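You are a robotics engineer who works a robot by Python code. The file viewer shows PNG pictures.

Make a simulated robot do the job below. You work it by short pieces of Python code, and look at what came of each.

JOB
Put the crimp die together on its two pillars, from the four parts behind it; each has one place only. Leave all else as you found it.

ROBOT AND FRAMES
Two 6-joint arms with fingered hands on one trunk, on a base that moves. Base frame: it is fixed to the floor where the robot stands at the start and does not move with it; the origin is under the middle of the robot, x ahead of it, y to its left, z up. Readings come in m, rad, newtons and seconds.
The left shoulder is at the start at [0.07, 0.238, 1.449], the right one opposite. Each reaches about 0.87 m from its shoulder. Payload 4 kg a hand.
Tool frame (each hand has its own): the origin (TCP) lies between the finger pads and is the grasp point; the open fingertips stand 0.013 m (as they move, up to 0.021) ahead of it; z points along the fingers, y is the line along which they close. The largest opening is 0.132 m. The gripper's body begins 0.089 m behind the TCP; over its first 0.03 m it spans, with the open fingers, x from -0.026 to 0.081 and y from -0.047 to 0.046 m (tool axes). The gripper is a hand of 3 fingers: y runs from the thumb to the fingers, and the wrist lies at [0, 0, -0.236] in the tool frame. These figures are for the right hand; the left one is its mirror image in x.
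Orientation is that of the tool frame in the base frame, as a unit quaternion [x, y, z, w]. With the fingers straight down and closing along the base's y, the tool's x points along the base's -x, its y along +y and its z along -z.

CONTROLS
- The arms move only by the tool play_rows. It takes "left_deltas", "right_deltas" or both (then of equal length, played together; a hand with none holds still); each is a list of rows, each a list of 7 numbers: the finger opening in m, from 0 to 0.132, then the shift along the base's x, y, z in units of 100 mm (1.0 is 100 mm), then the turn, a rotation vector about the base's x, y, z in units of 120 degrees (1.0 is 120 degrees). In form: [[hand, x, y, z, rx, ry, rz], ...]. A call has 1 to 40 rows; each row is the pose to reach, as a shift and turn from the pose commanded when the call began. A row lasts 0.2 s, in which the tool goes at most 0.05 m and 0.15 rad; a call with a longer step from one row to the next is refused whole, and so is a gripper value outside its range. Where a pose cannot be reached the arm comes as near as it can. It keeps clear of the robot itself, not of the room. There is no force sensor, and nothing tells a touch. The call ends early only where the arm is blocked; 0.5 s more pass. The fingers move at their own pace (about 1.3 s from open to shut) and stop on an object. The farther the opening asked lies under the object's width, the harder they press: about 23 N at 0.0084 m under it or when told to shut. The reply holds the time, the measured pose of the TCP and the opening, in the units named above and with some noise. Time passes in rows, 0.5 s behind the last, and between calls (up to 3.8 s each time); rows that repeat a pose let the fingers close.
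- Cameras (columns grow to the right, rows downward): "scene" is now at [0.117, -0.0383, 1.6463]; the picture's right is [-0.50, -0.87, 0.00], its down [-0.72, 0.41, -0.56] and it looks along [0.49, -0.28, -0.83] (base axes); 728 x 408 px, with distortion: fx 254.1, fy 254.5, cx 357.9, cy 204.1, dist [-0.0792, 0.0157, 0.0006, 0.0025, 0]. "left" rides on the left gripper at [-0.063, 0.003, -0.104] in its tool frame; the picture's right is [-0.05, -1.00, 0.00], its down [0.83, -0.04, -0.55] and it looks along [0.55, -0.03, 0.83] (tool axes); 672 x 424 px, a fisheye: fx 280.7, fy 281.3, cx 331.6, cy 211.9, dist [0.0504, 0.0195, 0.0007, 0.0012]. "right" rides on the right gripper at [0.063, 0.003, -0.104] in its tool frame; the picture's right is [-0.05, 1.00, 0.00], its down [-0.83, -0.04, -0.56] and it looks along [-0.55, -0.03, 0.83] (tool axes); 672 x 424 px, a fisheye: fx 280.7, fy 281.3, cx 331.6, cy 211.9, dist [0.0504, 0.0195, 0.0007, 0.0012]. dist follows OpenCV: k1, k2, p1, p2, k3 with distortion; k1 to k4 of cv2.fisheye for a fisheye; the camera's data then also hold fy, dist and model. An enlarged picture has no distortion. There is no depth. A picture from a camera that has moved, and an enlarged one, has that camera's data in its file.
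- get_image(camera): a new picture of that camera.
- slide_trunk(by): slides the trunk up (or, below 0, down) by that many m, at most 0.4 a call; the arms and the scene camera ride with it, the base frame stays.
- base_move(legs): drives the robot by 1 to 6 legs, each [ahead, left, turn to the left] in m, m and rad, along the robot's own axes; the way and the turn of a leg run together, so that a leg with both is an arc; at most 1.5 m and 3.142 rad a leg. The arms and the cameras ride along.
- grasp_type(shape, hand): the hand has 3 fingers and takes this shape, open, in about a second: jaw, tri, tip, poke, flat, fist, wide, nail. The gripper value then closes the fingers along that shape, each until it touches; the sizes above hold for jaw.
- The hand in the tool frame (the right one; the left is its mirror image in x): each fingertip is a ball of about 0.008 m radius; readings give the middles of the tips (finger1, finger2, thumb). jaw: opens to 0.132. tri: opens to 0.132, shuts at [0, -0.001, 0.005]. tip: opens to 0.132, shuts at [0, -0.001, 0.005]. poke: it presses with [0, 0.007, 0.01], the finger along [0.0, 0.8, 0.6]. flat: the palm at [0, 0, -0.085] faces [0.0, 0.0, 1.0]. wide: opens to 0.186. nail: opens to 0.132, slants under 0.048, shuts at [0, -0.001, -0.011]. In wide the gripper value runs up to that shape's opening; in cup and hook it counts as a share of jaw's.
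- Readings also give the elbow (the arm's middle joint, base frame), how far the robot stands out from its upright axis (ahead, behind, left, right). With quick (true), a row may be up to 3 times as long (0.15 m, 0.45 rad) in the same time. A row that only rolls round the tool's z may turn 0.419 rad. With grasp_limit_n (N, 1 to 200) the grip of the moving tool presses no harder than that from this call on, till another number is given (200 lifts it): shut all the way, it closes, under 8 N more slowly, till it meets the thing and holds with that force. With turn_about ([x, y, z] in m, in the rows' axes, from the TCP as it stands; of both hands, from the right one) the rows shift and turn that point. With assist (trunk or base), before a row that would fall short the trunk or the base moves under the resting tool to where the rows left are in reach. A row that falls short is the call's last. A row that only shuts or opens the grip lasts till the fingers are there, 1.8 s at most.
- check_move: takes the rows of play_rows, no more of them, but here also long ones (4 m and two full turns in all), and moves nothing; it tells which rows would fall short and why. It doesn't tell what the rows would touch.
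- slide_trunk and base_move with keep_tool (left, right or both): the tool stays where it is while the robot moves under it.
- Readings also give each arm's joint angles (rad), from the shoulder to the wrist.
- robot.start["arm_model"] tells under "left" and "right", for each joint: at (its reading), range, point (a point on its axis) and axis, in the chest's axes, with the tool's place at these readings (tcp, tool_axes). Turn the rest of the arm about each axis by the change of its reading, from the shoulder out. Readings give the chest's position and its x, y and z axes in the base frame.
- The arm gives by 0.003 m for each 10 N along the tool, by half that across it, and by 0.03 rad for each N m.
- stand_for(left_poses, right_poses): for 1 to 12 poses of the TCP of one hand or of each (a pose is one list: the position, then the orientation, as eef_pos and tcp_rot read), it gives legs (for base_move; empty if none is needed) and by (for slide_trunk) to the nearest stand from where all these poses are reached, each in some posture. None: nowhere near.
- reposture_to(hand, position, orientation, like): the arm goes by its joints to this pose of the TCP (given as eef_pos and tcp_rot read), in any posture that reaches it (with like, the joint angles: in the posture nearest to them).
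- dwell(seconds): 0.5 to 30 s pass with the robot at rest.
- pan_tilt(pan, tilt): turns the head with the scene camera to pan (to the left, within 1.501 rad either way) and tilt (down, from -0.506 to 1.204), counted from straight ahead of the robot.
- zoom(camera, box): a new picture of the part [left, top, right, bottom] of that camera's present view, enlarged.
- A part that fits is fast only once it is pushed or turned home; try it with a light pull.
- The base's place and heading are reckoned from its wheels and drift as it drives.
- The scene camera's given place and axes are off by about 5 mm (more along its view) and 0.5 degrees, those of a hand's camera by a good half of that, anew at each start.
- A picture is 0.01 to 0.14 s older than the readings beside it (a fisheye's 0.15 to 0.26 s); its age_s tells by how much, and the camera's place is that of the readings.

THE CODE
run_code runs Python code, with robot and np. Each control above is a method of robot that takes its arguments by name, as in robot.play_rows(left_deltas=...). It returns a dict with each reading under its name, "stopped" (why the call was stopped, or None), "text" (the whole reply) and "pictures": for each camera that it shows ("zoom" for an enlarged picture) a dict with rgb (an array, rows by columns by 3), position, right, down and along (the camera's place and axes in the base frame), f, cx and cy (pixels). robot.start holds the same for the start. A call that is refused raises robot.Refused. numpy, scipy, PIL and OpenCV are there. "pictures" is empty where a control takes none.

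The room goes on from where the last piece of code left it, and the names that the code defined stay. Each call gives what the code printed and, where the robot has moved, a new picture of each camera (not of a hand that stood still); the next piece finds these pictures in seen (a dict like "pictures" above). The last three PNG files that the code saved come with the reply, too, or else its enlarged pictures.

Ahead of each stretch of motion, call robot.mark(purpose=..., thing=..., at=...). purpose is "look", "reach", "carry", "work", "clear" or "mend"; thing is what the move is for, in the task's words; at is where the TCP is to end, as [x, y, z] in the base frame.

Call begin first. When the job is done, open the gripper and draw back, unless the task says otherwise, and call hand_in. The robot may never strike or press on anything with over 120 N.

Request:
begin()

```text
The code runs in /workdir/runs/start0.
time: 0.0
left_eef_pos: [0.5441, 0.237, 0.962]
left_tcp_rot: [0.001, 1.0, 0.001, -0.001]
left_grip_width: 0.1317
left_shape: jaw
left_fingertips: [[-0.0117, 0.074, 0.0048], [0.0114, 0.0744, 0.0047], [-0.0001, -0.075, 0.0036]]
left_joint angles: [0.415, 0.0, 0.0, 1.349, 0.0, -1.765, 1.571]
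left_elbow: [0.2256, 0.2392, 1.1687]
right_eef_pos: [0.3022, -0.3795, 1.0327]
right_tcp_rot: [0.0, 1.0, 0.0, -0.001]
right_grip_width: 0.1321
right_shape: jaw
right_fingertips: [[0.0116, 0.0733, 0.0053], [-0.0119, 0.074, 0.0048], [-0.0007, -0.0752, 0.0037]]
right_joint angles: [-0.602, 1.447, 0.0, 2.265, 1.075, -1.192, -0.819]
right_elbow: [0.0724, -0.5543, 1.3984]
trunk travel left (down, up): [-0.894, 0.046]
robot x, y, heading: [-0.0017, -0.0009, -0.004]
stands out: [0.632, 0.235, 0.32, 0.63]
chest position: [0.0032, -0.0011, 1.4497]
chest axes: [[1.0, 0.0, -0.002], [0.0, 1.0, 0.0009], [0.002, -0.0009, 1.0]]
head pan, tilt: [-0.524, 0.97]
at 0 s; pictures: scene, right, left
```

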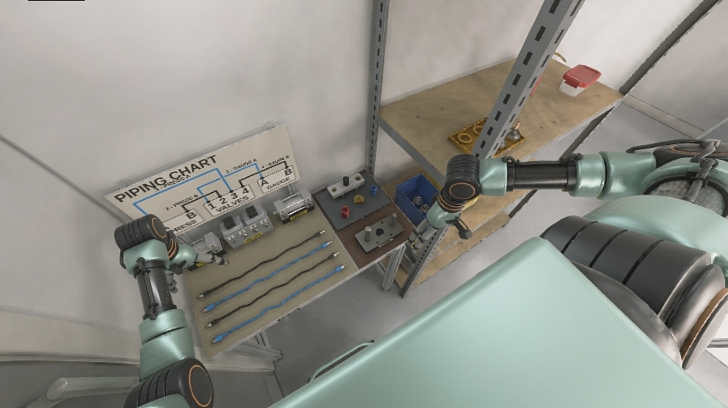

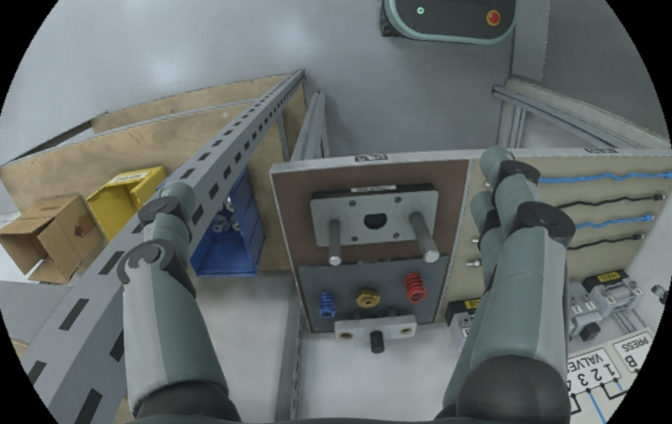

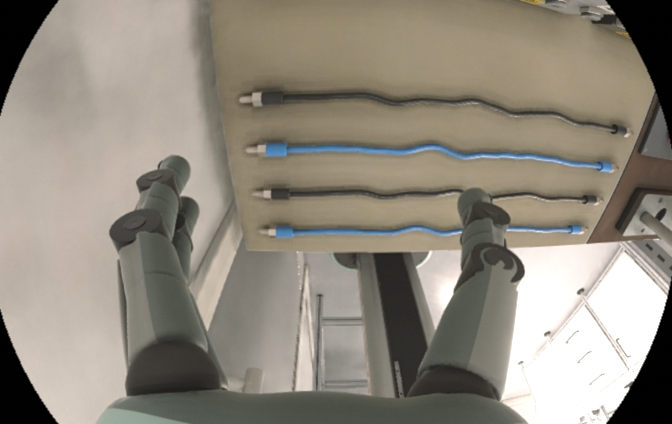

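```python
from PIL import Image
import json
print(robot.start.keys())
for k,v in robot.start['pictures'].items():
    print(k,{a:(b if a!='rgb' else b.shape) for a,b in v.items()})
print(robot.start['arm_model'])
z1=robot.zoom(camera='scene',box=[305,160,425,260])
z2=robot.zoom(camera='right',box=[280,165,470,365])
print({a:(b if a!='rgb' else b.shape) for a,b in z1['pictures']['zoom'].items()})
print({a:(b if a!='rgb' else b.shape) for a,b in z2['pictures']['zoom'].items()})
```

```text
dict_keys(['stopped', 'text', 'time', 'left_eef_pos', 'left_tcp_rot', 'left_grip_width', 'left_shape', 'left_fingertips', 'left_joint angles', 'left_elbow', 'right_eef_pos', 'right_tcp_rot', 'right_grip_width', 'right_shape', 'right_fingertips', 'right_joint angles', 'right_elbow', 'trunk travel left (down, up)', 'robot x, y, heading', 'stands out', 'chest position', 'chest axes', 'head pan, tilt', 'pictures', 'arm_model'])
scene {'position': array([ 0.117 , -0.0383,  1.6463]), 'right': array([-5.002e-01, -8.659e-01,  2.000e-04]), 'down': array([-0.7153,  0.4131, -0.5636]), 'along': array([ 0.488, -0.282, -0.826]), 'f': 254.1, 'cx': 357.9, 'cy': 204.1, 'fy': 254.5, 'dist': array([-0.0792,  0.0157,  0.0006,  0.0025,  0.    ]), 'model': 'radial', 'age_s': 0.112, 'rgb': (408, 728, 3)}
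right {'position': array([ 0.2404, -0.3752,  1.1369]), 'right': array([0.0516, 0.9987, 0.0011]), 'down': array([ 0.8312, -0.0435,  0.5544]), 'along': array([ 0.5536, -0.0277, -0.8323]), 'f': 280.7, 'cx': 331.6, 'cy': 211.9, 'fy': 281.3, 'dist': array([0.0504, 0.0195, 0.0007, 0.0012]), 'model': 'fisheye', 'age_s': 0.186, 'rgb': (424, 672, 3)}
left {'position': array([0.6071, 0.2391, 1.0661]), 'right': array([ 5.150e-02, -9.986e-01, -3.000e-04]), 'down': array([-0.8306, -0.0429,  0.5552]), 'along': array([-0.5545, -0.0282, -0.8317]), 'f': 280.7, 'cx': 331.6, 'cy': 211.9, 'fy': 281.3, 'dist': array([0.0504, 0.0195, 0.0007, 0.0012]), 'model': 'fisheye', 'age_s': 0.201, 'rgb': (424, 672, 3)}
{'left': {'at': [0.41609, 0.0, 0.0, 1.34984, 0.0, -1.76488, 1.57097], 'range': [[-1.15192, 2.96706], [-0.40143, 2.56563], [0.0, 0.0], [0.03491, 2.51327], [-2.86234, 2.86234], [-2.00713, 2.00713], [-3.00197, 3.00197]], 'point': [[0.0671, 0.1692, 0.0004], [0.0671, 0.239, 0.0003], [0.1061, 0.239, -0.0875], [0.2246, 0.2388, -0.2804], [0.3294, 0.2388, -0.29], [0.5398, 0.2388, -0.248], [0.5399, 0.2388, -0.303]], 'axis': [[0.0, -1.0, 0.0009], [0.9139, 0.0004, 0.406], [0.0, 0.0, 0.0], [0.0, -1.0, 0.0009], [-0.9807, -0.0002, -0.1958], [0.0, -1.0, 0.0009], [-0.003, 0.0009, 1.0]], 'slides': [False, False, False, False, False, False, False], 'tcp': [0.5405, 0.2386, -0.4844], 'tool_axes': [[-1.0, -0.0002, -0.003], [-0.0002, 1.0, -0.0009], [0.003, -0.0009, -1.0]]}, 'right': {'at': [-0.60144, 1.44601, 0.0, 2.26456, 1.076, -1.19189, -0.81891], 'range': [[-1.15192, 2.96706], [-0.40143, 2.56563], [0.0, 0.0], [0.03491, 2.51327], [-2.86234, 2.86234], [-2.00713, 2.00713], [-3.00197, 3.00197]], 'point': [[0.0671, -0.1665, 0.0007], [0.0671, -0.2363, 0.0008], [0.0603, -0.3317, -0.009], [0.0693, -0.5544, -0.0487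], [0.1521, -0.5132, -0.0991], [0.2979, -0.3772, -0.1781], [0.298, -0.3772, -0.2331]], 'axis': [[0.0, -1.0, 0.0009], [-0.8256, 0.0005, 0.5642], [0.0, 0.0, 0.0], [0.5598, -0.1236, 0.8193], [0.6796, 0.6342, -0.3687], [0.683, -0.7304, 0.0027], [0.0029, -0.0011, -1.0]], 'slides': [False, False, False, False, False, False, False], 'tcp': [0.2985, -0.3774, -0.4145], 'tool_axes': [[-1.0, 0.0, -0.0029], [0.0, 1.0, -0.0011], [0.0029, -0.0011, -1.0]]}}
{'position': array([ 0.117 , -0.0383,  1.6463]), 'right': array([-5.002e-01, -8.659e-01,  2.000e-04]), 'down': array([-0.7153,  0.4131, -0.5636]), 'along': array([ 0.488, -0.282, -0.826]), 'f': 1032.2, 'cx': 335.2, 'cy': 180.0, 'age_s': 0.112, 'rgb': (409, 728, 3)}
{'position': array([ 0.2404, -0.3752,  1.1369]), 'right': array([0.0516, 0.9987, 0.0011]), 'down': array([ 0.8312, -0.0435,  0.5544]), 'along': array([ 0.5536, -0.0277, -0.8323]), 'f': 818.8, 'cx': 181.3, 'cy': 147.6, 'age_s': 0.186, 'rgb': (672, 672, 3)}
at 0 s; pictures: 002_zoom.png, 003_zoom.png
```

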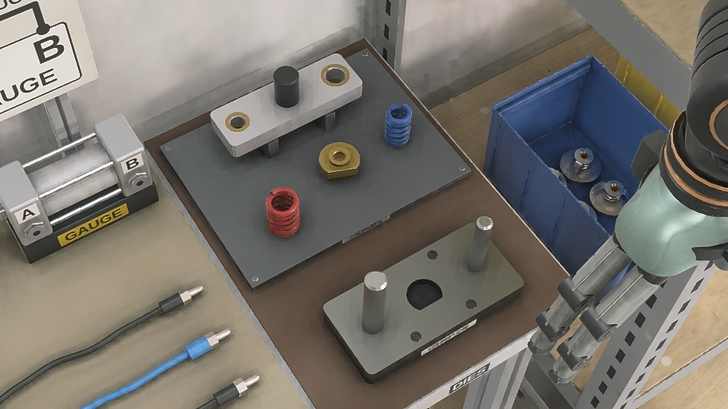

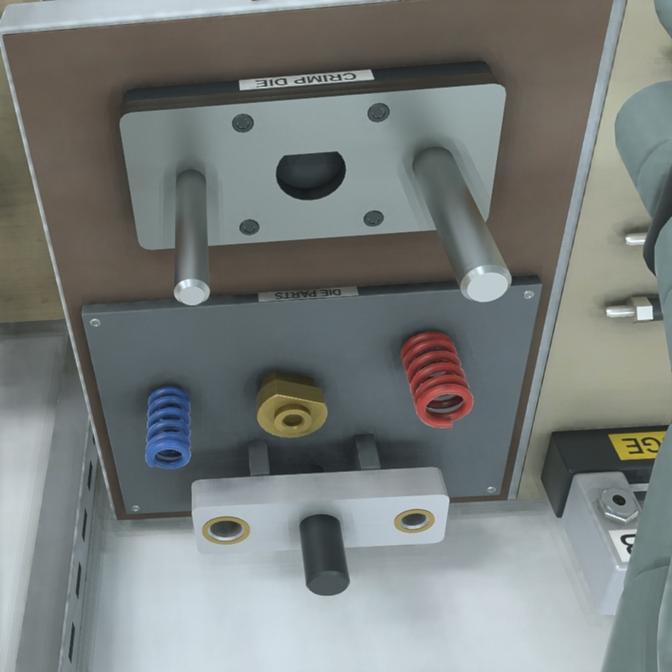

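```python
import cv2, os
Z={}
def zoom(cam,box,name,show=True):
    r=robot.zoom(camera=cam,box=box)
    p=r['pictures']['zoom']; Z[name]=p
    print(name,{a:(np.round(b,4).tolist() if a!='rgb' else b.shape) for a,b in p.items()})
    return p
zoom('scene',[350,210,410,255],'s_base');
zoom('scene',[325,168,385,222],'s_parts');
zoom('right',[300,180,450,275],'r_base');
```

```text
s_base {'position': [0.117, -0.0383, 1.6463], 'right': [-0.5002, -0.8659, 0.0002], 'down': [-0.7153, 0.4131, -0.5636], 'along': [0.488, -0.282, -0.826], 'f': 2296.6, 'cx': 163.1, 'cy': -53.3, 'age_s': 0.112, 'rgb': (409, 728, 3)}
s_parts {'position': [0.117, -0.0383, 1.6463], 'right': [-0.5002, -0.8659, 0.0002], 'down': [-0.7153, 0.4131, -0.5636], 'along': [0.488, -0.282, -0.826], 'f': 1918.2, 'cx': 386.5, 'cy': 273.3, 'age_s': 0.112, 'rgb': (409, 728, 3)}
r_base {'position': [0.2404, -0.3752, 1.1369], 'right': [0.0516, 0.9987, 0.0011], 'down': [0.8312, -0.0435, 0.5544], 'along': [0.5536, -0.0277, -0.8323], 'f': 1188.1, 'cx': 136.3, 'cy': 264.7, 'age_s': 0.186, 'rgb': (672, 672, 3)}
at 0 s; pictures: 004_zoom.png, 005_zoom.png, 006_zoom.png
```

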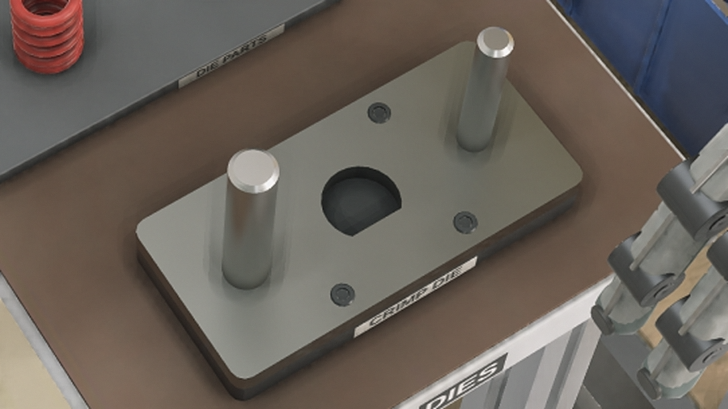

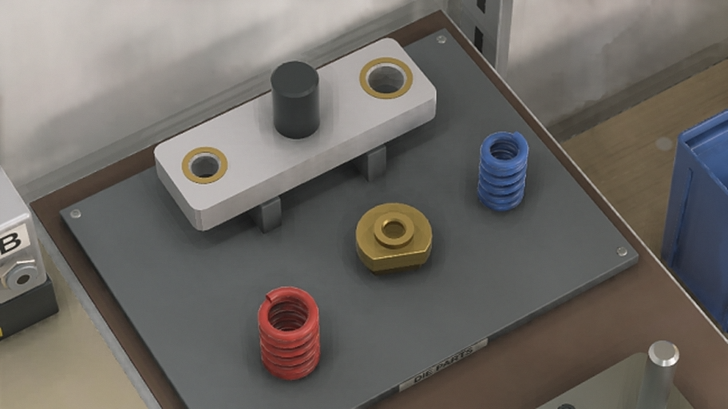

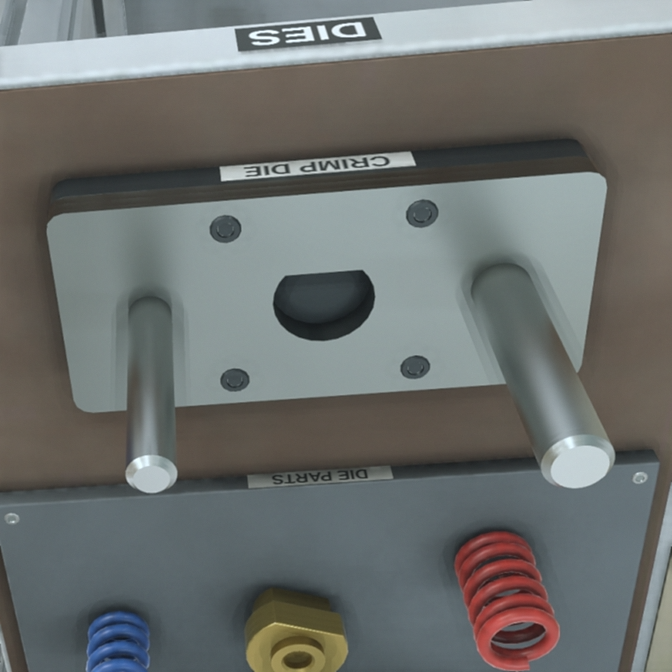

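```python
zoom('right',[310,265,435,360],'r_parts');
zoom('right',[345,275,395,320],'r_insert');
zoom('right',[350,198,400,240],'r_pocket');
```

```text
r_parts {'position': [0.2404, -0.3752, 1.1369], 'right': [0.0516, 0.9987, 0.0011], 'down': [0.8312, -0.0435, 0.5544], 'along': [0.5536, -0.0277, -0.8323], 'f': 1344.1, 'cx': 112.1, 'cy': -192.3, 'age_s': 0.186, 'rgb': (672, 672, 3)}
r_insert {'position': [0.2404, -0.3752, 1.1369], 'right': [0.0516, 0.9987, 0.0011], 'down': [0.8312, -0.0435, 0.5544], 'along': [0.5536, -0.0277, -0.8323], 'f': 2506.8, 'cx': -24.2, 'cy': -459.9, 'age_s': 0.186, 'rgb': (672, 672, 3)}
r_pocket {'position': [0.2404, -0.3752, 1.1369], 'right': [0.0516, 0.9987, 0.0011], 'down': [0.8312, -0.0435, 0.5544], 'along': [0.5536, -0.0277, -0.8323], 'f': 2506.8, 'cx': -57.8, 'cy': 271.4, 'age_s': 0.186, 'rgb': (672, 672, 3)}
at 0 s; pictures: 007_zoom.png, 008_zoom.png, 009_zoom.png
```

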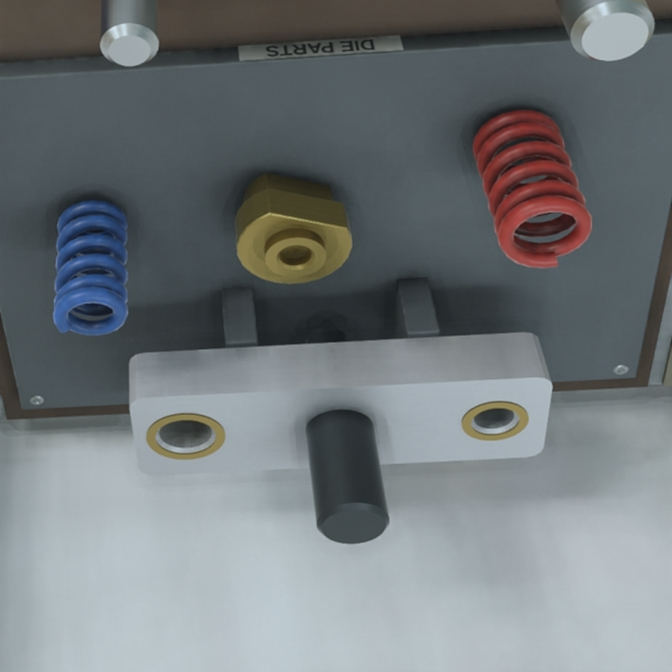

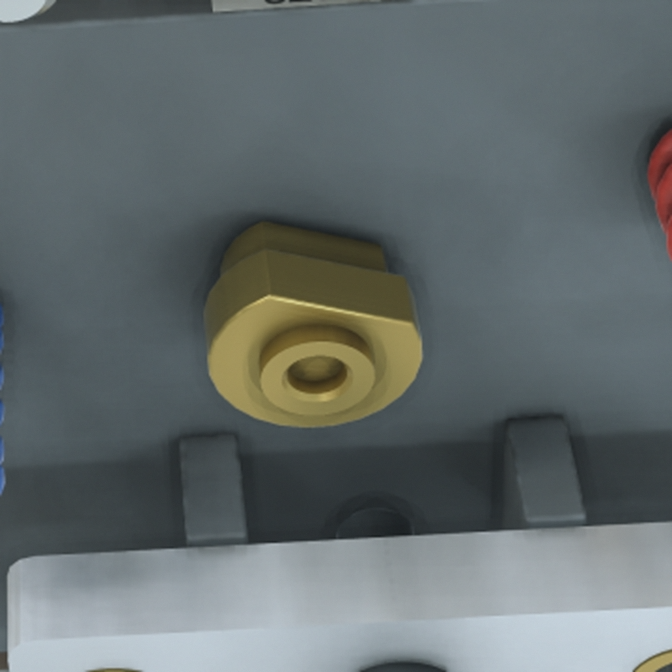

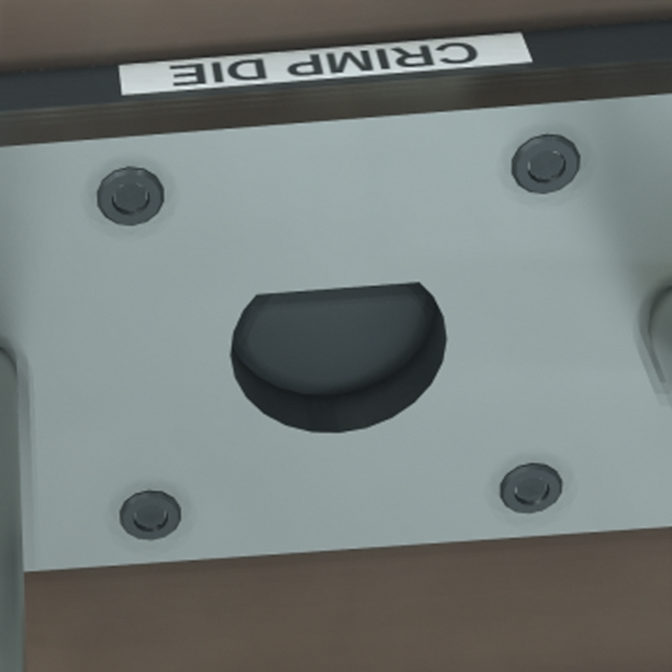

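```python
def ray(p,u,v):
    fy=p.get('fy',p['f'])
    if 'dist' in p and p.get('model')=='fisheye':
        K=np.array([[p['f'],0,p['cx']],[0,fy,p['cy']],[0,0,1]])
        x,y=cv2.fisheye.undistortPoints(np.array([[[u,v]]],float),K,np.array(p['dist'],float))[0,0]
    elif 'dist' in p:
        K=np.array([[p['f'],0,p['cx']],[0,fy,p['cy']],[0,0,1]])
        x,y=cv2.undistortPoints(np.array([[[u,v]]],float),K,np.array(p['dist'],float))[0,0]
    else:
        x=(u-p['cx'])/p['f']; y=(v-p['cy'])/fy
    d=np.array(p['along'])+x*np.array(p['right'])+y*np.array(p['down'])
    return np.array(p['position'],float), d/np.linalg.norm(d)
def tri(*obs):
    A=np.zeros((3,3));b=np.zeros(3);rs=[ray(Z[n] if isinstance(n,str) else n,u,v) for n,u,v in obs]
    for o,d in rs:
        M=np.eye(3)-np.outer(d,d);A+=M;b+=M@o
    X=np.linalg.solve(A,b)
    return X,[float(np.linalg.norm(np.cross(X-o,d))) for o,d in rs]
def onz(n,u,v,z):
    o,d=ray(Z[n] if isinstance(n,str) else n,u,v); return o+d*(z-o[2])/d[2]
def proj(p,X):
    if isinstance(p,str): p=Z[p]
    X=np.atleast_2d(X)-np.array(p['position']); c=np.stack([X@p['right'],X@p['down'],X@p['along']],1)
    return np.stack([p['cx']+p['f']*c[:,0]/c[:,2],p['cy']+p['f']*c[:,1]/c[:,2]],1)
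np.set_printoptions(precision=4,suppress=True,linewidth=150)
pts={'thick_top':[('s_base',253,168),('r_base',579,466)],
'thin_top':[('s_base',495,41),('r_base',151,478)],
'scr_far_r':[('s_base',379,112),('r_base',234,380)],
'scr_near_r':[('s_base',465,222),('r_base',225,229)],
'scr_near_l':[('s_base',342,294),('r_base',422,213)],
'flat_r':[('s_base',401,207),('r_base',286,276)],
'flat_l':[('s_base',352,236),('r_base',363,270)],
'red_top':[('s_parts',289,311),('r_parts',544,229)],
'blue_top':[('s_parts',504,150),('r_parts',91,313)],
'ins_top':[('s_parts',394,229),('r_parts',295,255)],
'bush_big':[('s_parts',386,77),('r_parts',186,436)],
'bush_small':[('s_parts',204,165),('r_parts',495,421)],
'shank_top':[('s_parts',295,78),('r_parts',353,523)],
'mat_scr_fl':[('s_parts',76,213),('r_parts',621,370)],
'mat_scr_fr':[('s_parts',441,40),('r_parts',37,401)],
'mat_scr_nr':[('s_parts',622,251),('r_base',12,518)],
}
for k,o in pts.items(): print(k,*tri(*o))
```

```text
thick_top [ 0.4541 -0.2712  0.9113] [0.00373191470620047, 0.003731914706200533]
thin_top [ 0.4551 -0.3801  0.9094] [0.00352696983935614, 0.003526969839356221]
scr_far_r [ 0.4854 -0.3538  0.8336] [0.0034961191651437552, 0.0034961191651435458]
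scr_near_r [ 0.4274 -0.3563  0.8321] [0.003962877380068113, 0.003962877380068134]
scr_near_l [ 0.4262 -0.2973  0.8298] [0.003845498648052467, 0.003845498648052605]
flat_r [ 0.4453 -0.3377  0.8326] [0.003801136765804397, 0.0038011367658042274]
flat_l [ 0.4448 -0.3141  0.8317] [0.0039076635761671145, 0.003907663576167116]
red_top [ 0.5889 -0.2562  0.8586] [0.0021583024202602133, 0.0021583024202602697]
blue_top [ 0.6183 -0.3996  0.8625] [0.0023870914918351876, 0.0023870914918352206]
ins_top [ 0.6147 -0.3314  0.8448] [0.0026780058306286533, 0.0026780058306287336]
bush_big [ 0.6911 -0.3707  0.8622] [0.0016932723358649825, 0.001693272335865207]
bush_small [ 0.6892 -0.261   0.8605] [0.002536848141406888, 0.0025368481414067483]
shank_top [ 0.6899 -0.3164  0.8952] [0.0019299636584551336, 0.0019299636584553395]
mat_scr_fl [ 0.7246 -0.1985  0.8192] [0.0024623184239784186, 0.0024623184239783475]
mat_scr_fr [ 0.7278 -0.4282  0.8232] [0.0020634008800515056, 0.00206340088005172]
mat_scr_nr [ 0.5548 -0.4349  0.8249] [0.0025562685546875194, 0.002556268554687577]
at 0 s; pictures: none, as the robot has not moved
```

```python
S0=robot.start['pictures']
zoom('scene',[340,0,640,300],'s_shelf');
zoom('scene',[330,200,500,330],'s_floor');
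zoom('right',[230,0,560,200],'r_floor');
```

```text
s_shelf {'position': [0.117, -0.0383, 1.6463], 'right': [-0.5002, -0.8659, 0.0002], 'down': [-0.7153, 0.4131, -0.5636], 'along': [0.488, -0.282, -0.826], 'f': 315.5, 'cx': 222.8, 'cy': 279.7, 'age_s': 0.112, 'rgb': (409, 728, 3)}
s_floor {'position': [0.117, -0.0383, 1.6463], 'right': [-0.5002, -0.8659, 0.0002], 'down': [-0.7153, 0.4131, -0.5636], 'along': [0.488, -0.282, -0.826], 'f': 770.1, 'cx': 184.0, 'cy': 12.6, 'age_s': 0.112, 'rgb': (409, 728, 3)}
r_floor {'position': [0.2404, -0.3752, 1.1369], 'right': [0.0516, 0.9987, 0.0011], 'down': [0.8312, -0.0435, 0.5544], 'along': [0.5536, -0.0277, -0.8323], 'f': 402.9, 'cx': 180.6, 'cy': 571.8, 'age_s': 0.186, 'rgb': (672, 672, 3)}
at 0 s; pictures: 010_zoom.png, 011_zoom.png, 012_zoom.png
```

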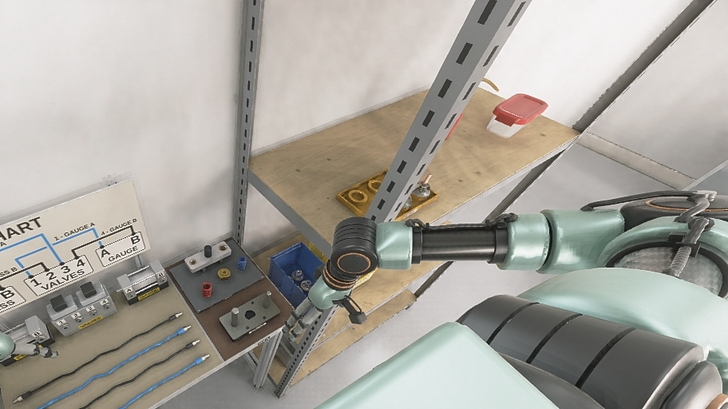

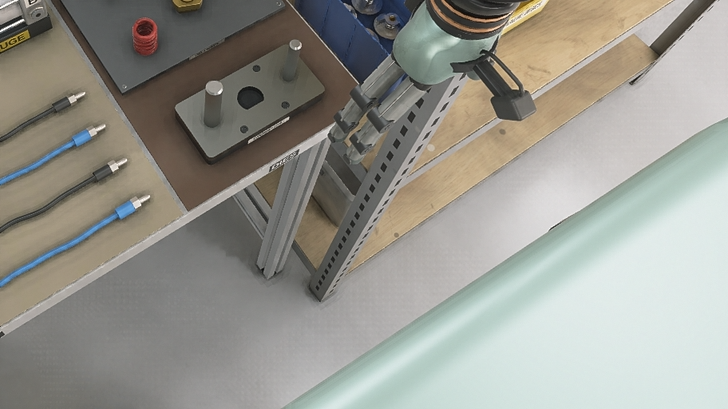

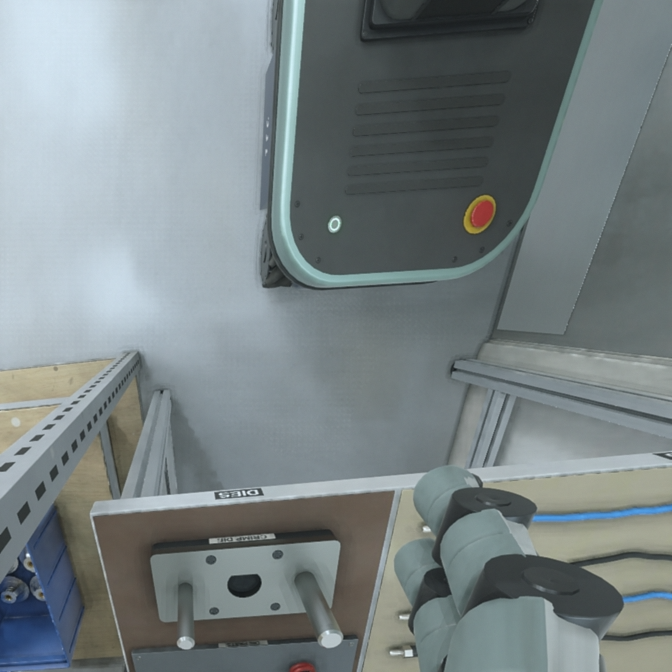

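```python
print('post foot',onz('s_floor',322,300,0),onz('s_floor',309,286,0),onz('r_floor',139,352,0),onz('r_floor',139,366,0))
print('table leg',onz('s_floor',268,277,0),onz('r_floor',168,390,0), onz('r_floor',455,365,0))
print('table corner',onz('r_floor',92,514,0.81), onz('r_floor',672,458,0.81))
for h in (0.2,0.25,0.3):
  print('base',h,onz('r_floor',380,286,h),onz('r_floor',272,150,h),onz('r_floor',560,130,h))
# post edges: vertical lines, azimuth from the scene camera
for (u,v) in [(467,10),(533,0),(385,175),(420,178)]:
    o,d=ray(Z['s_shelf'],u,v); print(u,v,np.degrees(np.arctan2(d[1],d[0])))
print('back post',tri(('s_shelf',240,250),(S0['right'],300,332)))
for z in (1.0,1.1,1.15,1.2): print(z,onz('s_shelf',250,160,z),onz('s_shelf',580,133,z),onz('s_shelf',335,238,z))
from scipy.spatial.transform import Rotation as R
AM=robot.start['arm_model']
def fk(q,side='right',chest=None,axes=None):
    m=AM[side]; T=np.eye(4); P=[]
    for i in range(7):
        a=np.array(m['axis'][i],float); p=np.array(m['point'][i]); P.append((T@np.r_[p,1])[:3])
        if np.linalg.norm(a)<.5: continue
        Ri=R.from_rotvec(a/np.linalg.norm(a)*(q[i]-m['at'][i])).as_matrix(); Ti=np.eye(4);Ti[:3,:3]=Ri;Ti[:3,3]=p-Ri@p
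        T=T@Ti
    tcp=(T@np.r_[m['tcp'],1])[:3]; Rt=T[:3,:3]@np.array(m['tool_axes']).T
    c=np.array([0.0032,-0.0011,1.4497]) if chest is None else np.array(chest)
    return tcp+c,Rt,np.array(P)+c
print(fk(robot.start['right_joint angles']))
from scipy.optimize import least_squares
def Rdown(yaw): return R.from_euler('z',yaw)*R.from_quat([0,1,0,0])
def ik(p,Rt,q0,chest,side='right'):
    idx=[0,1,3,4,5,6]; rg=np.array(AM[side]['range'])[idx]
    def f(x):
        q=np.zeros(7);q[idx]=x;t,Rr,_=fk(q,side,chest)
        return np.r_[t-p,0.2*R.from_matrix(Rr@Rt.as_matrix().T).as_rotvec()]
    s=least_squares(f,np.clip(np.array(q0)[idx],rg[:,0]+1e-3,rg[:,1]-1e-3),bounds=(rg[:,0],rg[:,1]))
    q=np.zeros(7);q[idx]=s.x
    return q,np.linalg.norm(s.fun),fk(q,side,chest)[2]
```

```text
post foot [ 0.3258 -0.4879  0.    ] [ 0.3623 -0.481   0.    ] [ 0.3354 -0.4825  0.    ] [ 0.3665 -0.4859  0.    ]
table leg [ 0.4204 -0.4172  0.    ] [ 0.4262 -0.4165  0.    ] [0.4055 0.3122 0.    ]
table corner [ 0.392  -0.4616  0.81  ] [0.3668 0.0229 0.81  ]
base 0.2 [0.2324 0.0052 0.2   ] [ 0.0382 -0.2131  0.2   ] [0.0391 0.25   0.2   ]
base 0.25 [ 0.2328 -0.0151  0.25  ] [ 0.049  -0.2217  0.25  ] [0.0498 0.2167 0.25  ]
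base 0.3 [ 0.2332 -0.0354  0.3   ] [ 0.0598 -0.2304  0.3   ] [0.0606 0.1833 0.3   ]
467 10 -61.379538758528035
533 0 -67.20090660034886
385 175 -61.55278576145939
420 178 -67.00159778287355
back post (array([ 0.6682, -0.4365,  0.8548]), [0.019613050878852702, 0.019613050878852574])
1.0 [ 0.8732 -0.5803  1.    ] [ 0.4085 -1.7058  1.    ] [ 0.465  -0.5927  1.    ]
1.1 [ 0.7562 -0.4965  1.1   ] [ 0.3634 -1.4478  1.1   ] [ 0.4112 -0.5069  1.1   ]
1.15 [ 0.6977 -0.4545  1.15  ] [ 0.3409 -1.3188  1.15  ] [ 0.3843 -0.464   1.15  ]
1.2 [ 0.6392 -0.4126  1.2   ] [ 0.3183 -1.1898  1.2   ] [ 0.3573 -0.4211  1.2   ]
(array([ 0.3016, -0.3787,  1.0352]), array([[-1.    , -0.0014,  0.003 ],
       [-0.0014,  1.    , -0.0024],
       [-0.0029, -0.0024, -1.    ]]), array([[ 0.0703, -0.1676,  1.4504],
       [ 0.0703, -0.2374,  1.4505],
       [ 0.0635, -0.3328,  1.4408],
       [ 0.0726, -0.5555,  1.4013],
       [ 0.1554, -0.5143,  1.3508],
       [ 0.301 , -0.3782,  1.2716],
       [ 0.3011, -0.3783,  1.2166]]))
at 0 s; pictures: none, as the robot has not moved
```

```python
def segdist(a,b,p):
    t=np.clip(np.dot(p-a,b-a)/max(np.dot(b-a,b-a),1e-9),0,1);return np.linalg.norm(a+t*(b-a)-p)
def postclear(P):
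    return min(segdist(P[i][:2],P[j][:2],np.array(c)) for i,j in((1,3),(3,5),(5,6)) for c in((0.32,-0.48),(0.36,-0.48),(0.32,-0.52)))
poses=[([0.615,-0.331,0.838],-76),([0.455,-0.325,0.84],-90),([0.455,-0.38,0.97],-90),([0.455,-0.38,0.86],-90),([0.455,-0.27,0.97],-90),([0.618,-0.40,0.85],-90),([0.69,-0.316,0.875],0),([0.69,-0.316,1.0],0),([0.455,-0.325,1.01],-180),([0.455,-0.325,0.90],-180)]
for st in [(0.13,0,0),(0.15,-0.03,0),(0.15,-0.06,0)]:
    print('stand',st); ch=np.array([0.0032,-0.0011,1.4497])+st
    for p,y in poses:
        q,e,P=ik(np.array(p),Rdown(np.radians(y)),[0.4,0.2,0,1.35,0,-1.7,-1.57-np.radians(y)],ch)
        print(p,y,q.round(2),round(e,4),'elbow',P[3].round(3),'post',round(postclear(P),3))
a=onz('r_insert',269,295,0.841);b=onz('r_insert',415,322,0.841);print('insert flat',a,b,np.degrees(np.arctan2(-(b-a)[0],(b-a)[1])))
a=onz('r_pocket',257,295,0.832);b=onz('r_pocket',419,282,0.832);print('pocket flat',a,b,np.degrees(np.arctan2(-(b-a)[0],(b-a)[1])))
print(robot.stand_for(right_poses=[list(p)+Rdown(np.radians(y)).as_quat().tolist() for p,y in poses]))
```

```text
stand (0.13, 0, 0)
[0.615, -0.331, 0.838] -76 [ 0.26  0.2   0.    1.14  0.19 -1.41 -0.33] 0.0 elbow [ 0.31  -0.3    1.154] post 0.174
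[0.455, -0.325, 0.84] -90 [-0.28  0.29  0.    1.72  0.28 -1.44  0.04] 0.0 elbow [ 0.146 -0.33   1.147] post 0.153
[0.455, -0.38, 0.97] -90 [-0.35  0.79  0.    2.05  0.73 -1.57  0.34] 0.0 elbow [ 0.151 -0.465  1.228] post 0.06
[0.455, -0.38, 0.86] -90 [-0.29  0.49  0.    1.73  0.48 -1.42  0.07] 0.0 elbow [ 0.147 -0.389  1.172] post 0.096
[0.455, -0.27, 0.97] -90 [-0.27  0.19  0.    2.15  0.19 -1.88  0.11] 0.0 elbow [ 0.147 -0.298  1.139] post 0.197
[0.618, -0.4, 0.85] -90 [ 0.3   0.33  0.    1.07  0.32 -1.39 -0.16] 0.0 elbow [ 0.318 -0.342  1.17 ] post 0.127
[0.69, -0.316, 0.875] 0 [ 0.52  0.14  0.    0.88  0.13 -1.41 -1.66] 0.0 elbow [ 0.385 -0.284  1.191] post 0.198
[0.69, -0.316, 1.0] 0 [ 0.5   0.18  0.    1.31  0.17 -1.82 -1.62] 0.0 elbow [ 0.377 -0.296  1.188] post 0.185
[0.455, -0.325, 1.01] -180 [-0.27  0.6   0.    2.21  0.6  -1.84  1.93] 0.0 elbow [ 0.158 -0.418  1.188] post 0.107
[0.455, -0.325, 0.9] -180 [-0.3   0.37  0.    1.92  0.36 -1.6   1.7 ] 0.0 elbow [ 0.14  -0.354  1.157] post 0.142
stand (0.15, -0.03, 0)
[0.615, -0.331, 0.838] -76 [ 0.18  0.14  0.    1.26  0.14 -1.44 -0.29] 0.0 elbow [ 0.306 -0.313  1.144] post 0.163
[0.455, -0.325, 0.84] -90 [-0.34  0.2   0.    1.79  0.2  -1.45  0.04] 0.0 elbow [ 0.146 -0.333  1.144] post 0.151
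[0.455, -0.38, 0.97] -90 [-0.4   0.7   0.    2.14  0.64 -1.63  0.36] 0.0 elbow [ 0.152 -0.474  1.213] post 0.055
[0.455, -0.38, 0.86] -90 [-0.36  0.42  0.    1.81  0.4  -1.44  0.1 ] 0.0 elbow [ 0.146 -0.399  1.166] post 0.091
[0.455, -0.27, 0.97] -90 [-0.33  0.02  0.    2.21  0.02 -1.88  0.01] 0.0 elbow [ 0.146 -0.273  1.137] post 0.209
[0.618, -0.4, 0.85] -90 [ 0.2   0.29  0.    1.22  0.29 -1.44 -0.1 ] 0.0 elbow [ 0.311 -0.361  1.156] post 0.112
[0.69, -0.316, 0.875] 0 [ 0.42  0.1   0.    1.04  0.09 -1.47 -1.62] 0.0 elbow [ 0.38  -0.298  1.172] post 0.183
[0.69, -0.316, 1.0] 0 [ 0.43  0.12  0.    1.43  0.12 -1.86 -1.59] 0.0 elbow [ 0.38  -0.307  1.174] post 0.174
[0.455, -0.325, 1.01] -180 [-0.32  0.44  0.    2.29  0.45 -1.91  1.88] 0.0 elbow [ 0.159 -0.405  1.166] post 0.115
[0.455, -0.325, 0.9] -180 [-0.36  0.26  0.    1.99  0.25 -1.62  1.68] 0.0 elbow [ 0.14  -0.352  1.15 ] post 0.143
stand (0.15, -0.06, 0)
[0.615, -0.331, 0.838] -76 [ 0.17  0.08  0.    1.28  0.08 -1.45 -0.27] 0.0 elbow [ 0.305 -0.322  1.141] post 0.156
[0.455, -0.325, 0.84] -90 [-0.33  0.1   0.    1.8   0.09 -1.47  0.02] 0.0 elbow [ 0.144 -0.329  1.139] post 0.153
[0.455, -0.38, 0.97] -90 [-0.37  0.52  0.    2.17  0.49 -1.74  0.29] 0.0 elbow [ 0.149 -0.457  1.18 ] post 0.064
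[0.455, -0.38, 0.86] -90 [-0.35  0.32  0.    1.84  0.3  -1.48  0.08] 0.0 elbow [ 0.144 -0.397  1.154] post 0.092
[0.455, -0.27, 0.97] -90 [-0.33 -0.18  0.    2.21 -0.17 -1.87 -0.11] 0.0 elbow [ 0.146 -0.242  1.142] post 0.208
[0.618, -0.4, 0.85] -90 [ 0.19  0.23  0.    1.26  0.23 -1.46 -0.07] 0.0 elbow [ 0.309 -0.371  1.15 ] post 0.103
[0.69, -0.316, 0.875] 0 [ 0.42  0.04  0.    1.05  0.03 -1.48 -1.59] 0.0 elbow [ 0.379 -0.309  1.171] post 0.172
[0.69, -0.316, 1.0] 0 [ 0.42  0.05  0.    1.45  0.05 -1.87 -1.58] 0.0 elbow [ 0.38  -0.313  1.171] post 0.168
[0.455, -0.325, 1.01] -180 [-0.29  0.21  0.    2.31  0.22 -2.    1.73] 0.0 elbow [ 0.159 -0.365  1.142] post 0.135
[0.455, -0.325, 0.9] -180 [-0.35  0.13  0.    2.    0.12 -1.65  1.62] 0.0 elbow [ 0.138 -0.338  1.142] post 0.149
insert flat [ 0.6007 -0.3414  0.841 ] [ 0.6093 -0.3152  0.841 ] -18.297013328032644
pocket flat [ 0.4498 -0.3393  0.832 ] [ 0.4487 -0.3156  0.832 ] 2.5782831263352834
{'stopped': None, 'text': 'legs: [[0.075, -0.225, 0.0], [0.0, 0.0, 0.524]]\nby: 0.0', 'legs': [[0.075, -0.225, 0.0], [0.0, 0.0, 0.524]], 'by': 0.0, 'pictures': {}}
at 0 s; pictures: scene
```

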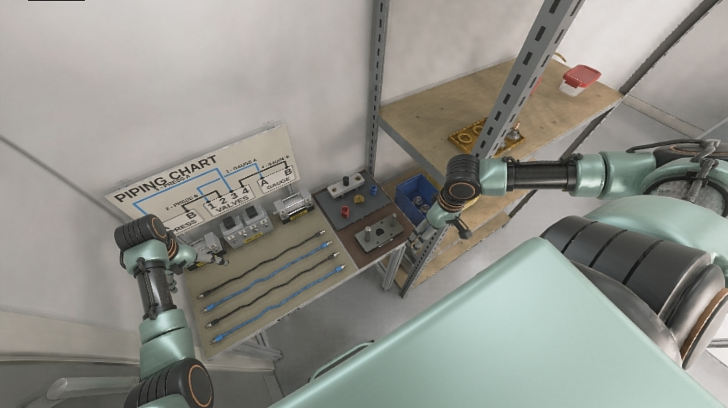

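```python
poses=[([0.615,-0.331,0.838],-108),([0.455,-0.38,0.955],-90),([0.618,-0.40,0.85],-90),([0.69,-0.316,0.875],0),([0.455,-0.325,0.99],-180)]
for st in [(0.10,-0.03,0),(0.11,-0.05,0),(0.12,-0.04,0),(0.11,-0.08,0)]:
    print('stand',st); ch=np.array([0.0032,-0.0011,1.4497])+st
    for p,y in poses:
        q,e,P=ik(np.array(p),Rdown(np.radians(y)),[0.4,0.2,0,1.35,0,-1.7,-1.57-np.radians(y)],ch)
        print(p,y,q.round(2),round(e,4),'elbow',P[3].round(3),'post',round(postclear(P),3))
q=np.array(robot.start['right_joint angles']); p0=np.array(robot.start['right_eef_pos']); p1=np.array([0.48,-0.295,0.99])
for s in np.linspace(0,1,11):
    p=p0+(p1-p0)*s
    q,e,P=ik(p,Rdown(np.radians(-108*s)),q,np.array([0.0032,-0.0011,1.4497]))
    print(round(s,1),q.round(2),round(e,4),'elbow',P[3].round(3),'post',round(postclear(P),3))
```

```text
stand (0.1, -0.03, 0)
[0.615, -0.331, 0.838] -108 [ 0.36  0.12  0.    1.01  0.12 -1.38  0.25] 0.0 elbow [ 0.312 -0.307  1.164] post 0.169
[0.455, -0.38, 0.955] -90 [-0.21  0.52  0.    1.97  0.52 -1.71  0.2 ] 0.0 elbow [ 0.142 -0.428  1.173] post 0.078
[0.618, -0.4, 0.85] -90 [ 0.4   0.25  0.    0.96  0.24 -1.37 -0.15] 0.0 elbow [ 0.319 -0.348  1.176] post 0.123
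[0.69, -0.316, 0.875] 0 [ 0.67  0.08  0.    0.64  0.07 -1.32 -1.64] 0.0 elbow [ 0.393 -0.294  1.22 ] post 0.189
[0.455, -0.325, 0.99] -180 [-0.16  0.31  0.    2.11  0.33 -1.92  1.74] 0.0 elbow [ 0.152 -0.367  1.145] post 0.135
stand (0.11, -0.05, 0)
[0.615, -0.331, 0.838] -108 [ 0.32  0.09  0.    1.08  0.09 -1.4   0.27] 0.0 elbow [ 0.309 -0.316  1.157] post 0.162
[0.455, -0.38, 0.955] -90 [-0.23  0.45  0.    2.02  0.45 -1.74  0.2 ] 0.0 elbow [ 0.143 -0.428  1.164] post 0.078
[0.618, -0.4, 0.85] -90 [ 0.34  0.22  0.    1.05  0.22 -1.41 -0.11] 0.0 elbow [ 0.314 -0.359  1.167] post 0.114
[0.69, -0.316, 0.875] 0 [ 0.61  0.05  0.    0.76  0.04 -1.37 -1.61] 0.0 elbow [ 0.387 -0.304  1.205] post 0.178
[0.455, -0.325, 0.99] -180 [-0.19  0.22  0.    2.14  0.23 -1.95  1.7 ] 0.0 elbow [ 0.153 -0.357  1.137] post 0.14
stand (0.12, -0.04, 0)
[0.615, -0.331, 0.838] -108 [ 0.28  0.11  0.    1.13  0.11 -1.41  0.27] 0.0 elbow [ 0.309 -0.313  1.153] post 0.164
[0.455, -0.38, 0.955] -90 [-0.28  0.52  0.    2.04  0.51 -1.7   0.23] 0.0 elbow [ 0.144 -0.438  1.175] post 0.074
[0.618, -0.4, 0.85] -90 [ 0.31  0.25  0.    1.09  0.24 -1.41 -0.12] 0.0 elbow [ 0.314 -0.357  1.164] post 0.115
[0.69, -0.316, 0.875] 0 [ 0.56  0.07  0.    0.84  0.06 -1.4  -1.62] 0.0 elbow [ 0.385 -0.3    1.195] post 0.182
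[0.455, -0.325, 0.99] -180 [-0.22  0.29  0.    2.17  0.3  -1.92  1.74] 0.0 elbow [ 0.152 -0.368  1.144] post 0.134
stand (0.11, -0.08, 0)
[0.615, -0.331, 0.838] -108 [ 0.32  0.03  0.    1.09  0.03 -1.41  0.3 ] 0.0 elbow [ 0.309 -0.326  1.155] post 0.153
[0.455, -0.38, 0.955] -90 [-0.22  0.31  0.    2.04  0.31 -1.8   0.14] 0.0 elbow [ 0.143 -0.416  1.146] post 0.084
[0.618, -0.4, 0.85] -90 [ 0.33  0.17  0.    1.09  0.16 -1.42 -0.08] 0.0 elbow [ 0.312 -0.371  1.161] post 0.104
[0.69, -0.316, 0.875] 0 [ 0.6  -0.    0.    0.77 -0.   -1.37 -1.57] 0.0 elbow [ 0.387 -0.317  1.204] post 0.163
[0.455, -0.325, 0.99] -180 [-0.18  0.04  0.    2.15  0.05 -1.97  1.6 ] 0.0 elbow [ 0.153 -0.332  1.13 ] post 0.152
0.0 [-0.58  1.38  0.    2.25  1.06 -1.24 -0.86] 0.0 elbow [ 0.063 -0.552  1.385] post 0.092
0.1 [-0.38  1.03  0.    2.21  0.92 -1.56 -0.85] 0.0 elbow [ 0.037 -0.512  1.286] post 0.097
0.2 [-0.27  0.83  0.    2.16  0.81 -1.72 -0.76] 0.0 elbow [ 0.043 -0.475  1.235] post 0.103
0.3 [-0.18  0.69  0.    2.12  0.7  -1.81 -0.66] 0.0 elbow [ 0.056 -0.442  1.203] post 0.111
0.4 [-0.11  0.58  0.    2.06  0.61 -1.88 -0.54] 0.0 elbow [ 0.072 -0.413  1.18 ] post 0.119
0.5 [-0.04  0.48  0.    2.01  0.52 -1.91 -0.42] 0.0 elbow [ 0.089 -0.387  1.166] post 0.129
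0.6 [ 0.02  0.4   0.    1.95  0.43 -1.94 -0.28] 0.0 elbow [ 0.106 -0.363  1.156] post 0.14
0.7 [ 0.07  0.33  0.    1.88  0.36 -1.94 -0.14] 0.0 elbow [ 0.123 -0.343  1.151] post 0.151
0.8 [ 0.13  0.28  0.    1.82  0.3  -1.94  0.01] 0.0 elbow [ 0.14  -0.325  1.149] post 0.162
0.9 [ 0.18  0.23  0.    1.75  0.24 -1.92  0.17] 0.0 elbow [ 0.156 -0.309  1.149] post 0.174
1.0 [ 0.23  0.18  0.    1.67  0.19 -1.9   0.33] 0.0 elbow [ 0.172 -0.296  1.151] post 0.185
at 0 s; pictures: none, as the robot has not moved
```

```python
for i in range(3):
    r=robot.get_image(camera='right'); print(r['text']); p=r['pictures']['right']; print(p['position'],p['right'],p['along'])
print(r.keys())
def rows_for(cur,way,vmax=0.04,wmax=0.135,minrows=2,ease=True):
    """cur=(pos,Rot,grip); way=list of (pos,Rot,grip); corner-rounded path, rows relative to cur"""
    P=[np.array(cur[0],float)]+[np.array(w[0],float) for w in way]; Q=[cur[1]]+[w[1] for w in way]; G=[cur[2]]+[w[2] for w in way]
    c=[max(np.linalg.norm(P[i+1]-P[i])/(way[i][3] if len(way[i])>3 else vmax),(Q[i+1]*Q[i].inv()).magnitude()/wmax,1e-3) for i in range(len(way))]
    C=np.r_[0,np.cumsum(c)]; tot=C[-1]
    if ease and tot>2:
        n=int(np.ceil(tot+1.0)); w=np.ones(n); w[0]=w[-1]=0.5
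    else:
        n=max(minrows,int(np.ceil(tot))); w=np.ones(n)
    s=np.cumsum(w)/w.sum()*tot
    rows=[]
    for x in s:
        i=min(np.searchsorted(C,x-1e-9)-1,len(c)-1); i=max(i,0); t=np.clip((x-C[i])/c[i],0,1)
        p=P[i]+(P[i+1]-P[i])*t; q=R.from_rotvec((Q[i+1]*Q[i].inv()).as_rotvec()*t)*Q[i]; g=G[i]+(G[i+1]-G[i])*t
        rows.append([float(g)]+((p-P[0])/0.1).tolist()+((q*Q[0].inv()).as_rotvec()/np.radians(120)).tolist())
    return rows
def D(deg): return Rdown(np.radians(deg))
CMD=[np.array(robot.start['right_eef_pos']),R.from_quat(robot.start['right_tcp_rot']),0.132]
rows=rows_for(CMD,[([0.325,-0.35,1.027],D(-15),0.11),([0.50,-0.29,0.985],D(-108),0.062)])
print(np.array(rows))
print(robot.check_move(right_deltas=rows)['text'])
```

```text
taken
[ 0.2404 -0.3752  1.1369] [0.0516 0.9987 0.0011] [ 0.5536 -0.0277 -0.8323]
taken
[ 0.2404 -0.3752  1.1369] [0.0516 0.9987 0.0011] [ 0.5536 -0.0277 -0.8323]
taken
[ 0.2404 -0.3752  1.1369] [0.0516 0.9987 0.0011] [ 0.5536 -0.0277 -0.8323]
dict_keys(['stopped', 'text', 'taken', 'pictures'])
[[ 0.1263  0.0586  0.0759 -0.0147 -0.     -0.0002 -0.0321]
 [ 0.115   0.1759  0.2276 -0.044  -0.0001 -0.0007 -0.0964]
 [ 0.1078  0.3086  0.3226 -0.0764 -0.0002 -0.0009 -0.1607]
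 [ 0.1038  0.4538  0.3724 -0.1112 -0.0002 -0.0009 -0.225 ]
 [ 0.0998  0.599   0.4222 -0.146  -0.0003 -0.0009 -0.2893]
 [ 0.0958  0.7441  0.472  -0.1809 -0.0004 -0.0009 -0.3536]
 [ 0.0919  0.8893  0.5217 -0.2157 -0.0004 -0.0009 -0.4179]
 [ 0.0879  1.0344  0.5715 -0.2505 -0.0005 -0.0009 -0.4821]
 [ 0.0839  1.1796  0.6213 -0.2854 -0.0005 -0.0008 -0.5464]
 [ 0.0799  1.3248  0.671  -0.3202 -0.0006 -0.0008 -0.6107]
 [ 0.0759  1.4699  0.7208 -0.3551 -0.0007 -0.0008 -0.675 ]
 [ 0.072   1.6151  0.7706 -0.3899 -0.0007 -0.0008 -0.7393]
 [ 0.068   1.7603  0.8203 -0.4247 -0.0008 -0.0007 -0.8036]
 [ 0.064   1.9054  0.8701 -0.4596 -0.0009 -0.0007 -0.8679]
 [ 0.062   1.978   0.895  -0.477  -0.0009 -0.0007 -0.9   ]]
every row is in reach
right fingertips at the last pose, as now bent (base frame): [[0.573, -0.301, 0.98], [0.565, -0.324, 0.98], [0.428, -0.266, 0.981]]
at 0 s; pictures: scene
```

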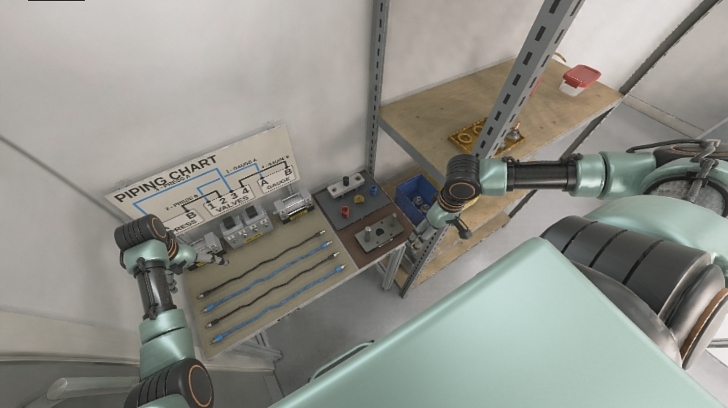

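```python
def projraw(p,X):
    X=np.atleast_2d(X)-np.array(p['position']); c=np.stack([X@p['right'],X@p['down'],X@p['along']],1)
    K=np.array([[p['f'],0,p['cx']],[0,p.get('fy',p['f']),p['cy']],[0,0,1]])
    if p.get('model')=='fisheye':
        return cv2.fisheye.projectPoints(c.reshape(-1,1,3),np.zeros(3),np.zeros(3),K,np.array(p['dist'],float))[0].reshape(-1,2)
    if 'dist' in p:
        return cv2.projectPoints(c.reshape(-1,1,3),np.zeros(3),np.zeros(3),K,np.array(p['dist'],float))[0].reshape(-1,2)
    return proj(p,X+np.array(p['position']))
RAW={}
def raw(cam,name):
    RAW[name]=robot.get_image(camera=cam)['pictures'][cam]; return RAW[name]
def zoomat(cam,rawp,X,half,name):
    u,v=projraw(rawp,np.array(X,float))[0]; d=np.linalg.norm(np.array(X)-rawp['position']); h=half/d*rawp['f']
    H,W=rawp['rgb'].shape[:2]; hv=h*(0.56 if cam=='scene' else 1)
    box=[max(0,u-h),max(0,v-hv),min(W,u+h),min(H,v+hv)]
    Z[name]=robot.zoom(camera=cam,box=[float(b) for b in box])['pictures']['zoom']; return Z[name]
F={'thick':[0.458,-0.272,0.88],'thin':[0.458,-0.381,0.88],'pocket':[0.458,-0.327,0.832],'red':[0.59,-0.257,0.845],'blue':[0.62,-0.40,0.845],'ins':[0.616,-0.332,0.835],'bigb':[0.692,-0.36,0.86],'smallb':[0.69,-0.272,0.86]}
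def capture(tag,cam='right',keys=None,half=0.05):
    rp=raw(cam,tag)
    for k in (keys or F):
        u,v=projraw(rp,np.array(F[k]))[0]; H,W=rp['rgb'].shape[:2]
        if 10<u<W-10 and 10<v<H-10:
            try: zoomat(cam,rp,F[k],half if cam!='scene' else half*1.7,tag+'_'+k)
            except Exception as e: print(k,e)
capture('r0'); capture('s0','scene')
LOG=[]
def play(way,lim=None,hold=0,**kw):
    rows=rows_for(CMD,way,**kw); rows+= [rows[-1]]*hold
    a={} if lim is None else {'grasp_limit_n':lim}
    r=robot.play_rows(right_deltas=rows,**a)
    CMD[0]=np.array(way[-1][0],float);CMD[1]=way[-1][1];CMD[2]=way[-1][2]
    rep(r,len(rows)); return r
def rep(r,n=0):
    LOG.append(r); e=(R.from_quat(r['right_tcp_rot'])*CMD[1].inv()).as_rotvec()
    print('rows',n,'t',r['time'],'stopped',r['stopped'],'pos',r['right_eef_pos'],'err mm',((np.array(r['right_eef_pos'])-CMD[0])*1000).round(1),'rot err deg',np.degrees(e).round(2),'w',r['right_grip_width'])
    print('   tips',r['right_fingertips'],'q',r['right_joint angles'],'chest',r['chest position'])
robot.mark(purpose='reach',thing='brass die insert',at=[0.50,-0.29,0.985])
r=play([([0.325,-0.35,1.027],D(-15),0.11),([0.50,-0.29,0.985],D(-108),0.062)])
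print(r['text'])
capture('r1'); capture('s1','scene')
Image.fromarray(Z['r1_pocket']['rgb']).save('a.png');Image.fromarray(Z['r1_ins']['rgb']).save('b.png')
```

```text
rows 15 t 4.2 stopped None pos [0.4995, -0.2884, 0.9859] err mm [-0.5  1.6  0.9] rot err deg [-0.11  0.35  0.18] w 0.0615
   tips [[0.0115, 0.0376, 0.0049], [-0.0117, 0.0383, 0.0049], [-0.0004, -0.0398, 0.0042]] q [0.288, 0.148, 0.0, 1.6, 0.147, -1.892, 0.314] chest [0.0045, 0.0, 1.4485]
time: 4.2
left_eef_pos: [0.5447, 0.2374, 0.9619]
left_tcp_rot: [0.001, 1.0, 0.001, -0.001]
left_grip_width: 0.1317
left_shape: jaw
left_fingertips: [[-0.0117, 0.074, 0.0048], [0.0114, 0.0744, 0.0047], [-0.0001, -0.075, 0.0036]]
left_joint angles: [0.415, 0.0, 0.0, 1.353, -0.002, -1.768, 1.571]
left_elbow: [0.2268, 0.2351, 1.1689]
right_eef_pos: [0.4995, -0.2884, 0.9859]
right_tcp_rot: [0.808, 0.589, -0.003, -0.001]
right_grip_width: 0.0615
right_shape: jaw
right_fingertips: [[0.0115, 0.0376, 0.0049], [-0.0117, 0.0383, 0.0049], [-0.0004, -0.0398, 0.0042]]
right_joint angles: [0.288, 0.148, 0.0, 1.6, 0.147, -1.892, 0.314]
right_elbow: [0.1888, -0.2872, 1.1549]
right joints allow a turn about the tool's z of: [2.618, -3.316]
trunk travel left (down, up): [-0.894, 0.046]
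robot x, y, heading: [-0.0017, -0.0009, -0.004]
stands out: [0.632, 0.235, 0.321, 0.337]
chest position: [0.0045, 0.0, 1.4485]
chest axes: [[1.0, 0.0, -0.0027], [0.0, 1.0, 0.0002], [0.0027, -0.0002, 1.0]]
head pan, tilt: [-0.524, 0.97]
at 4 s; pictures: scene, right, a.png, b.png
```

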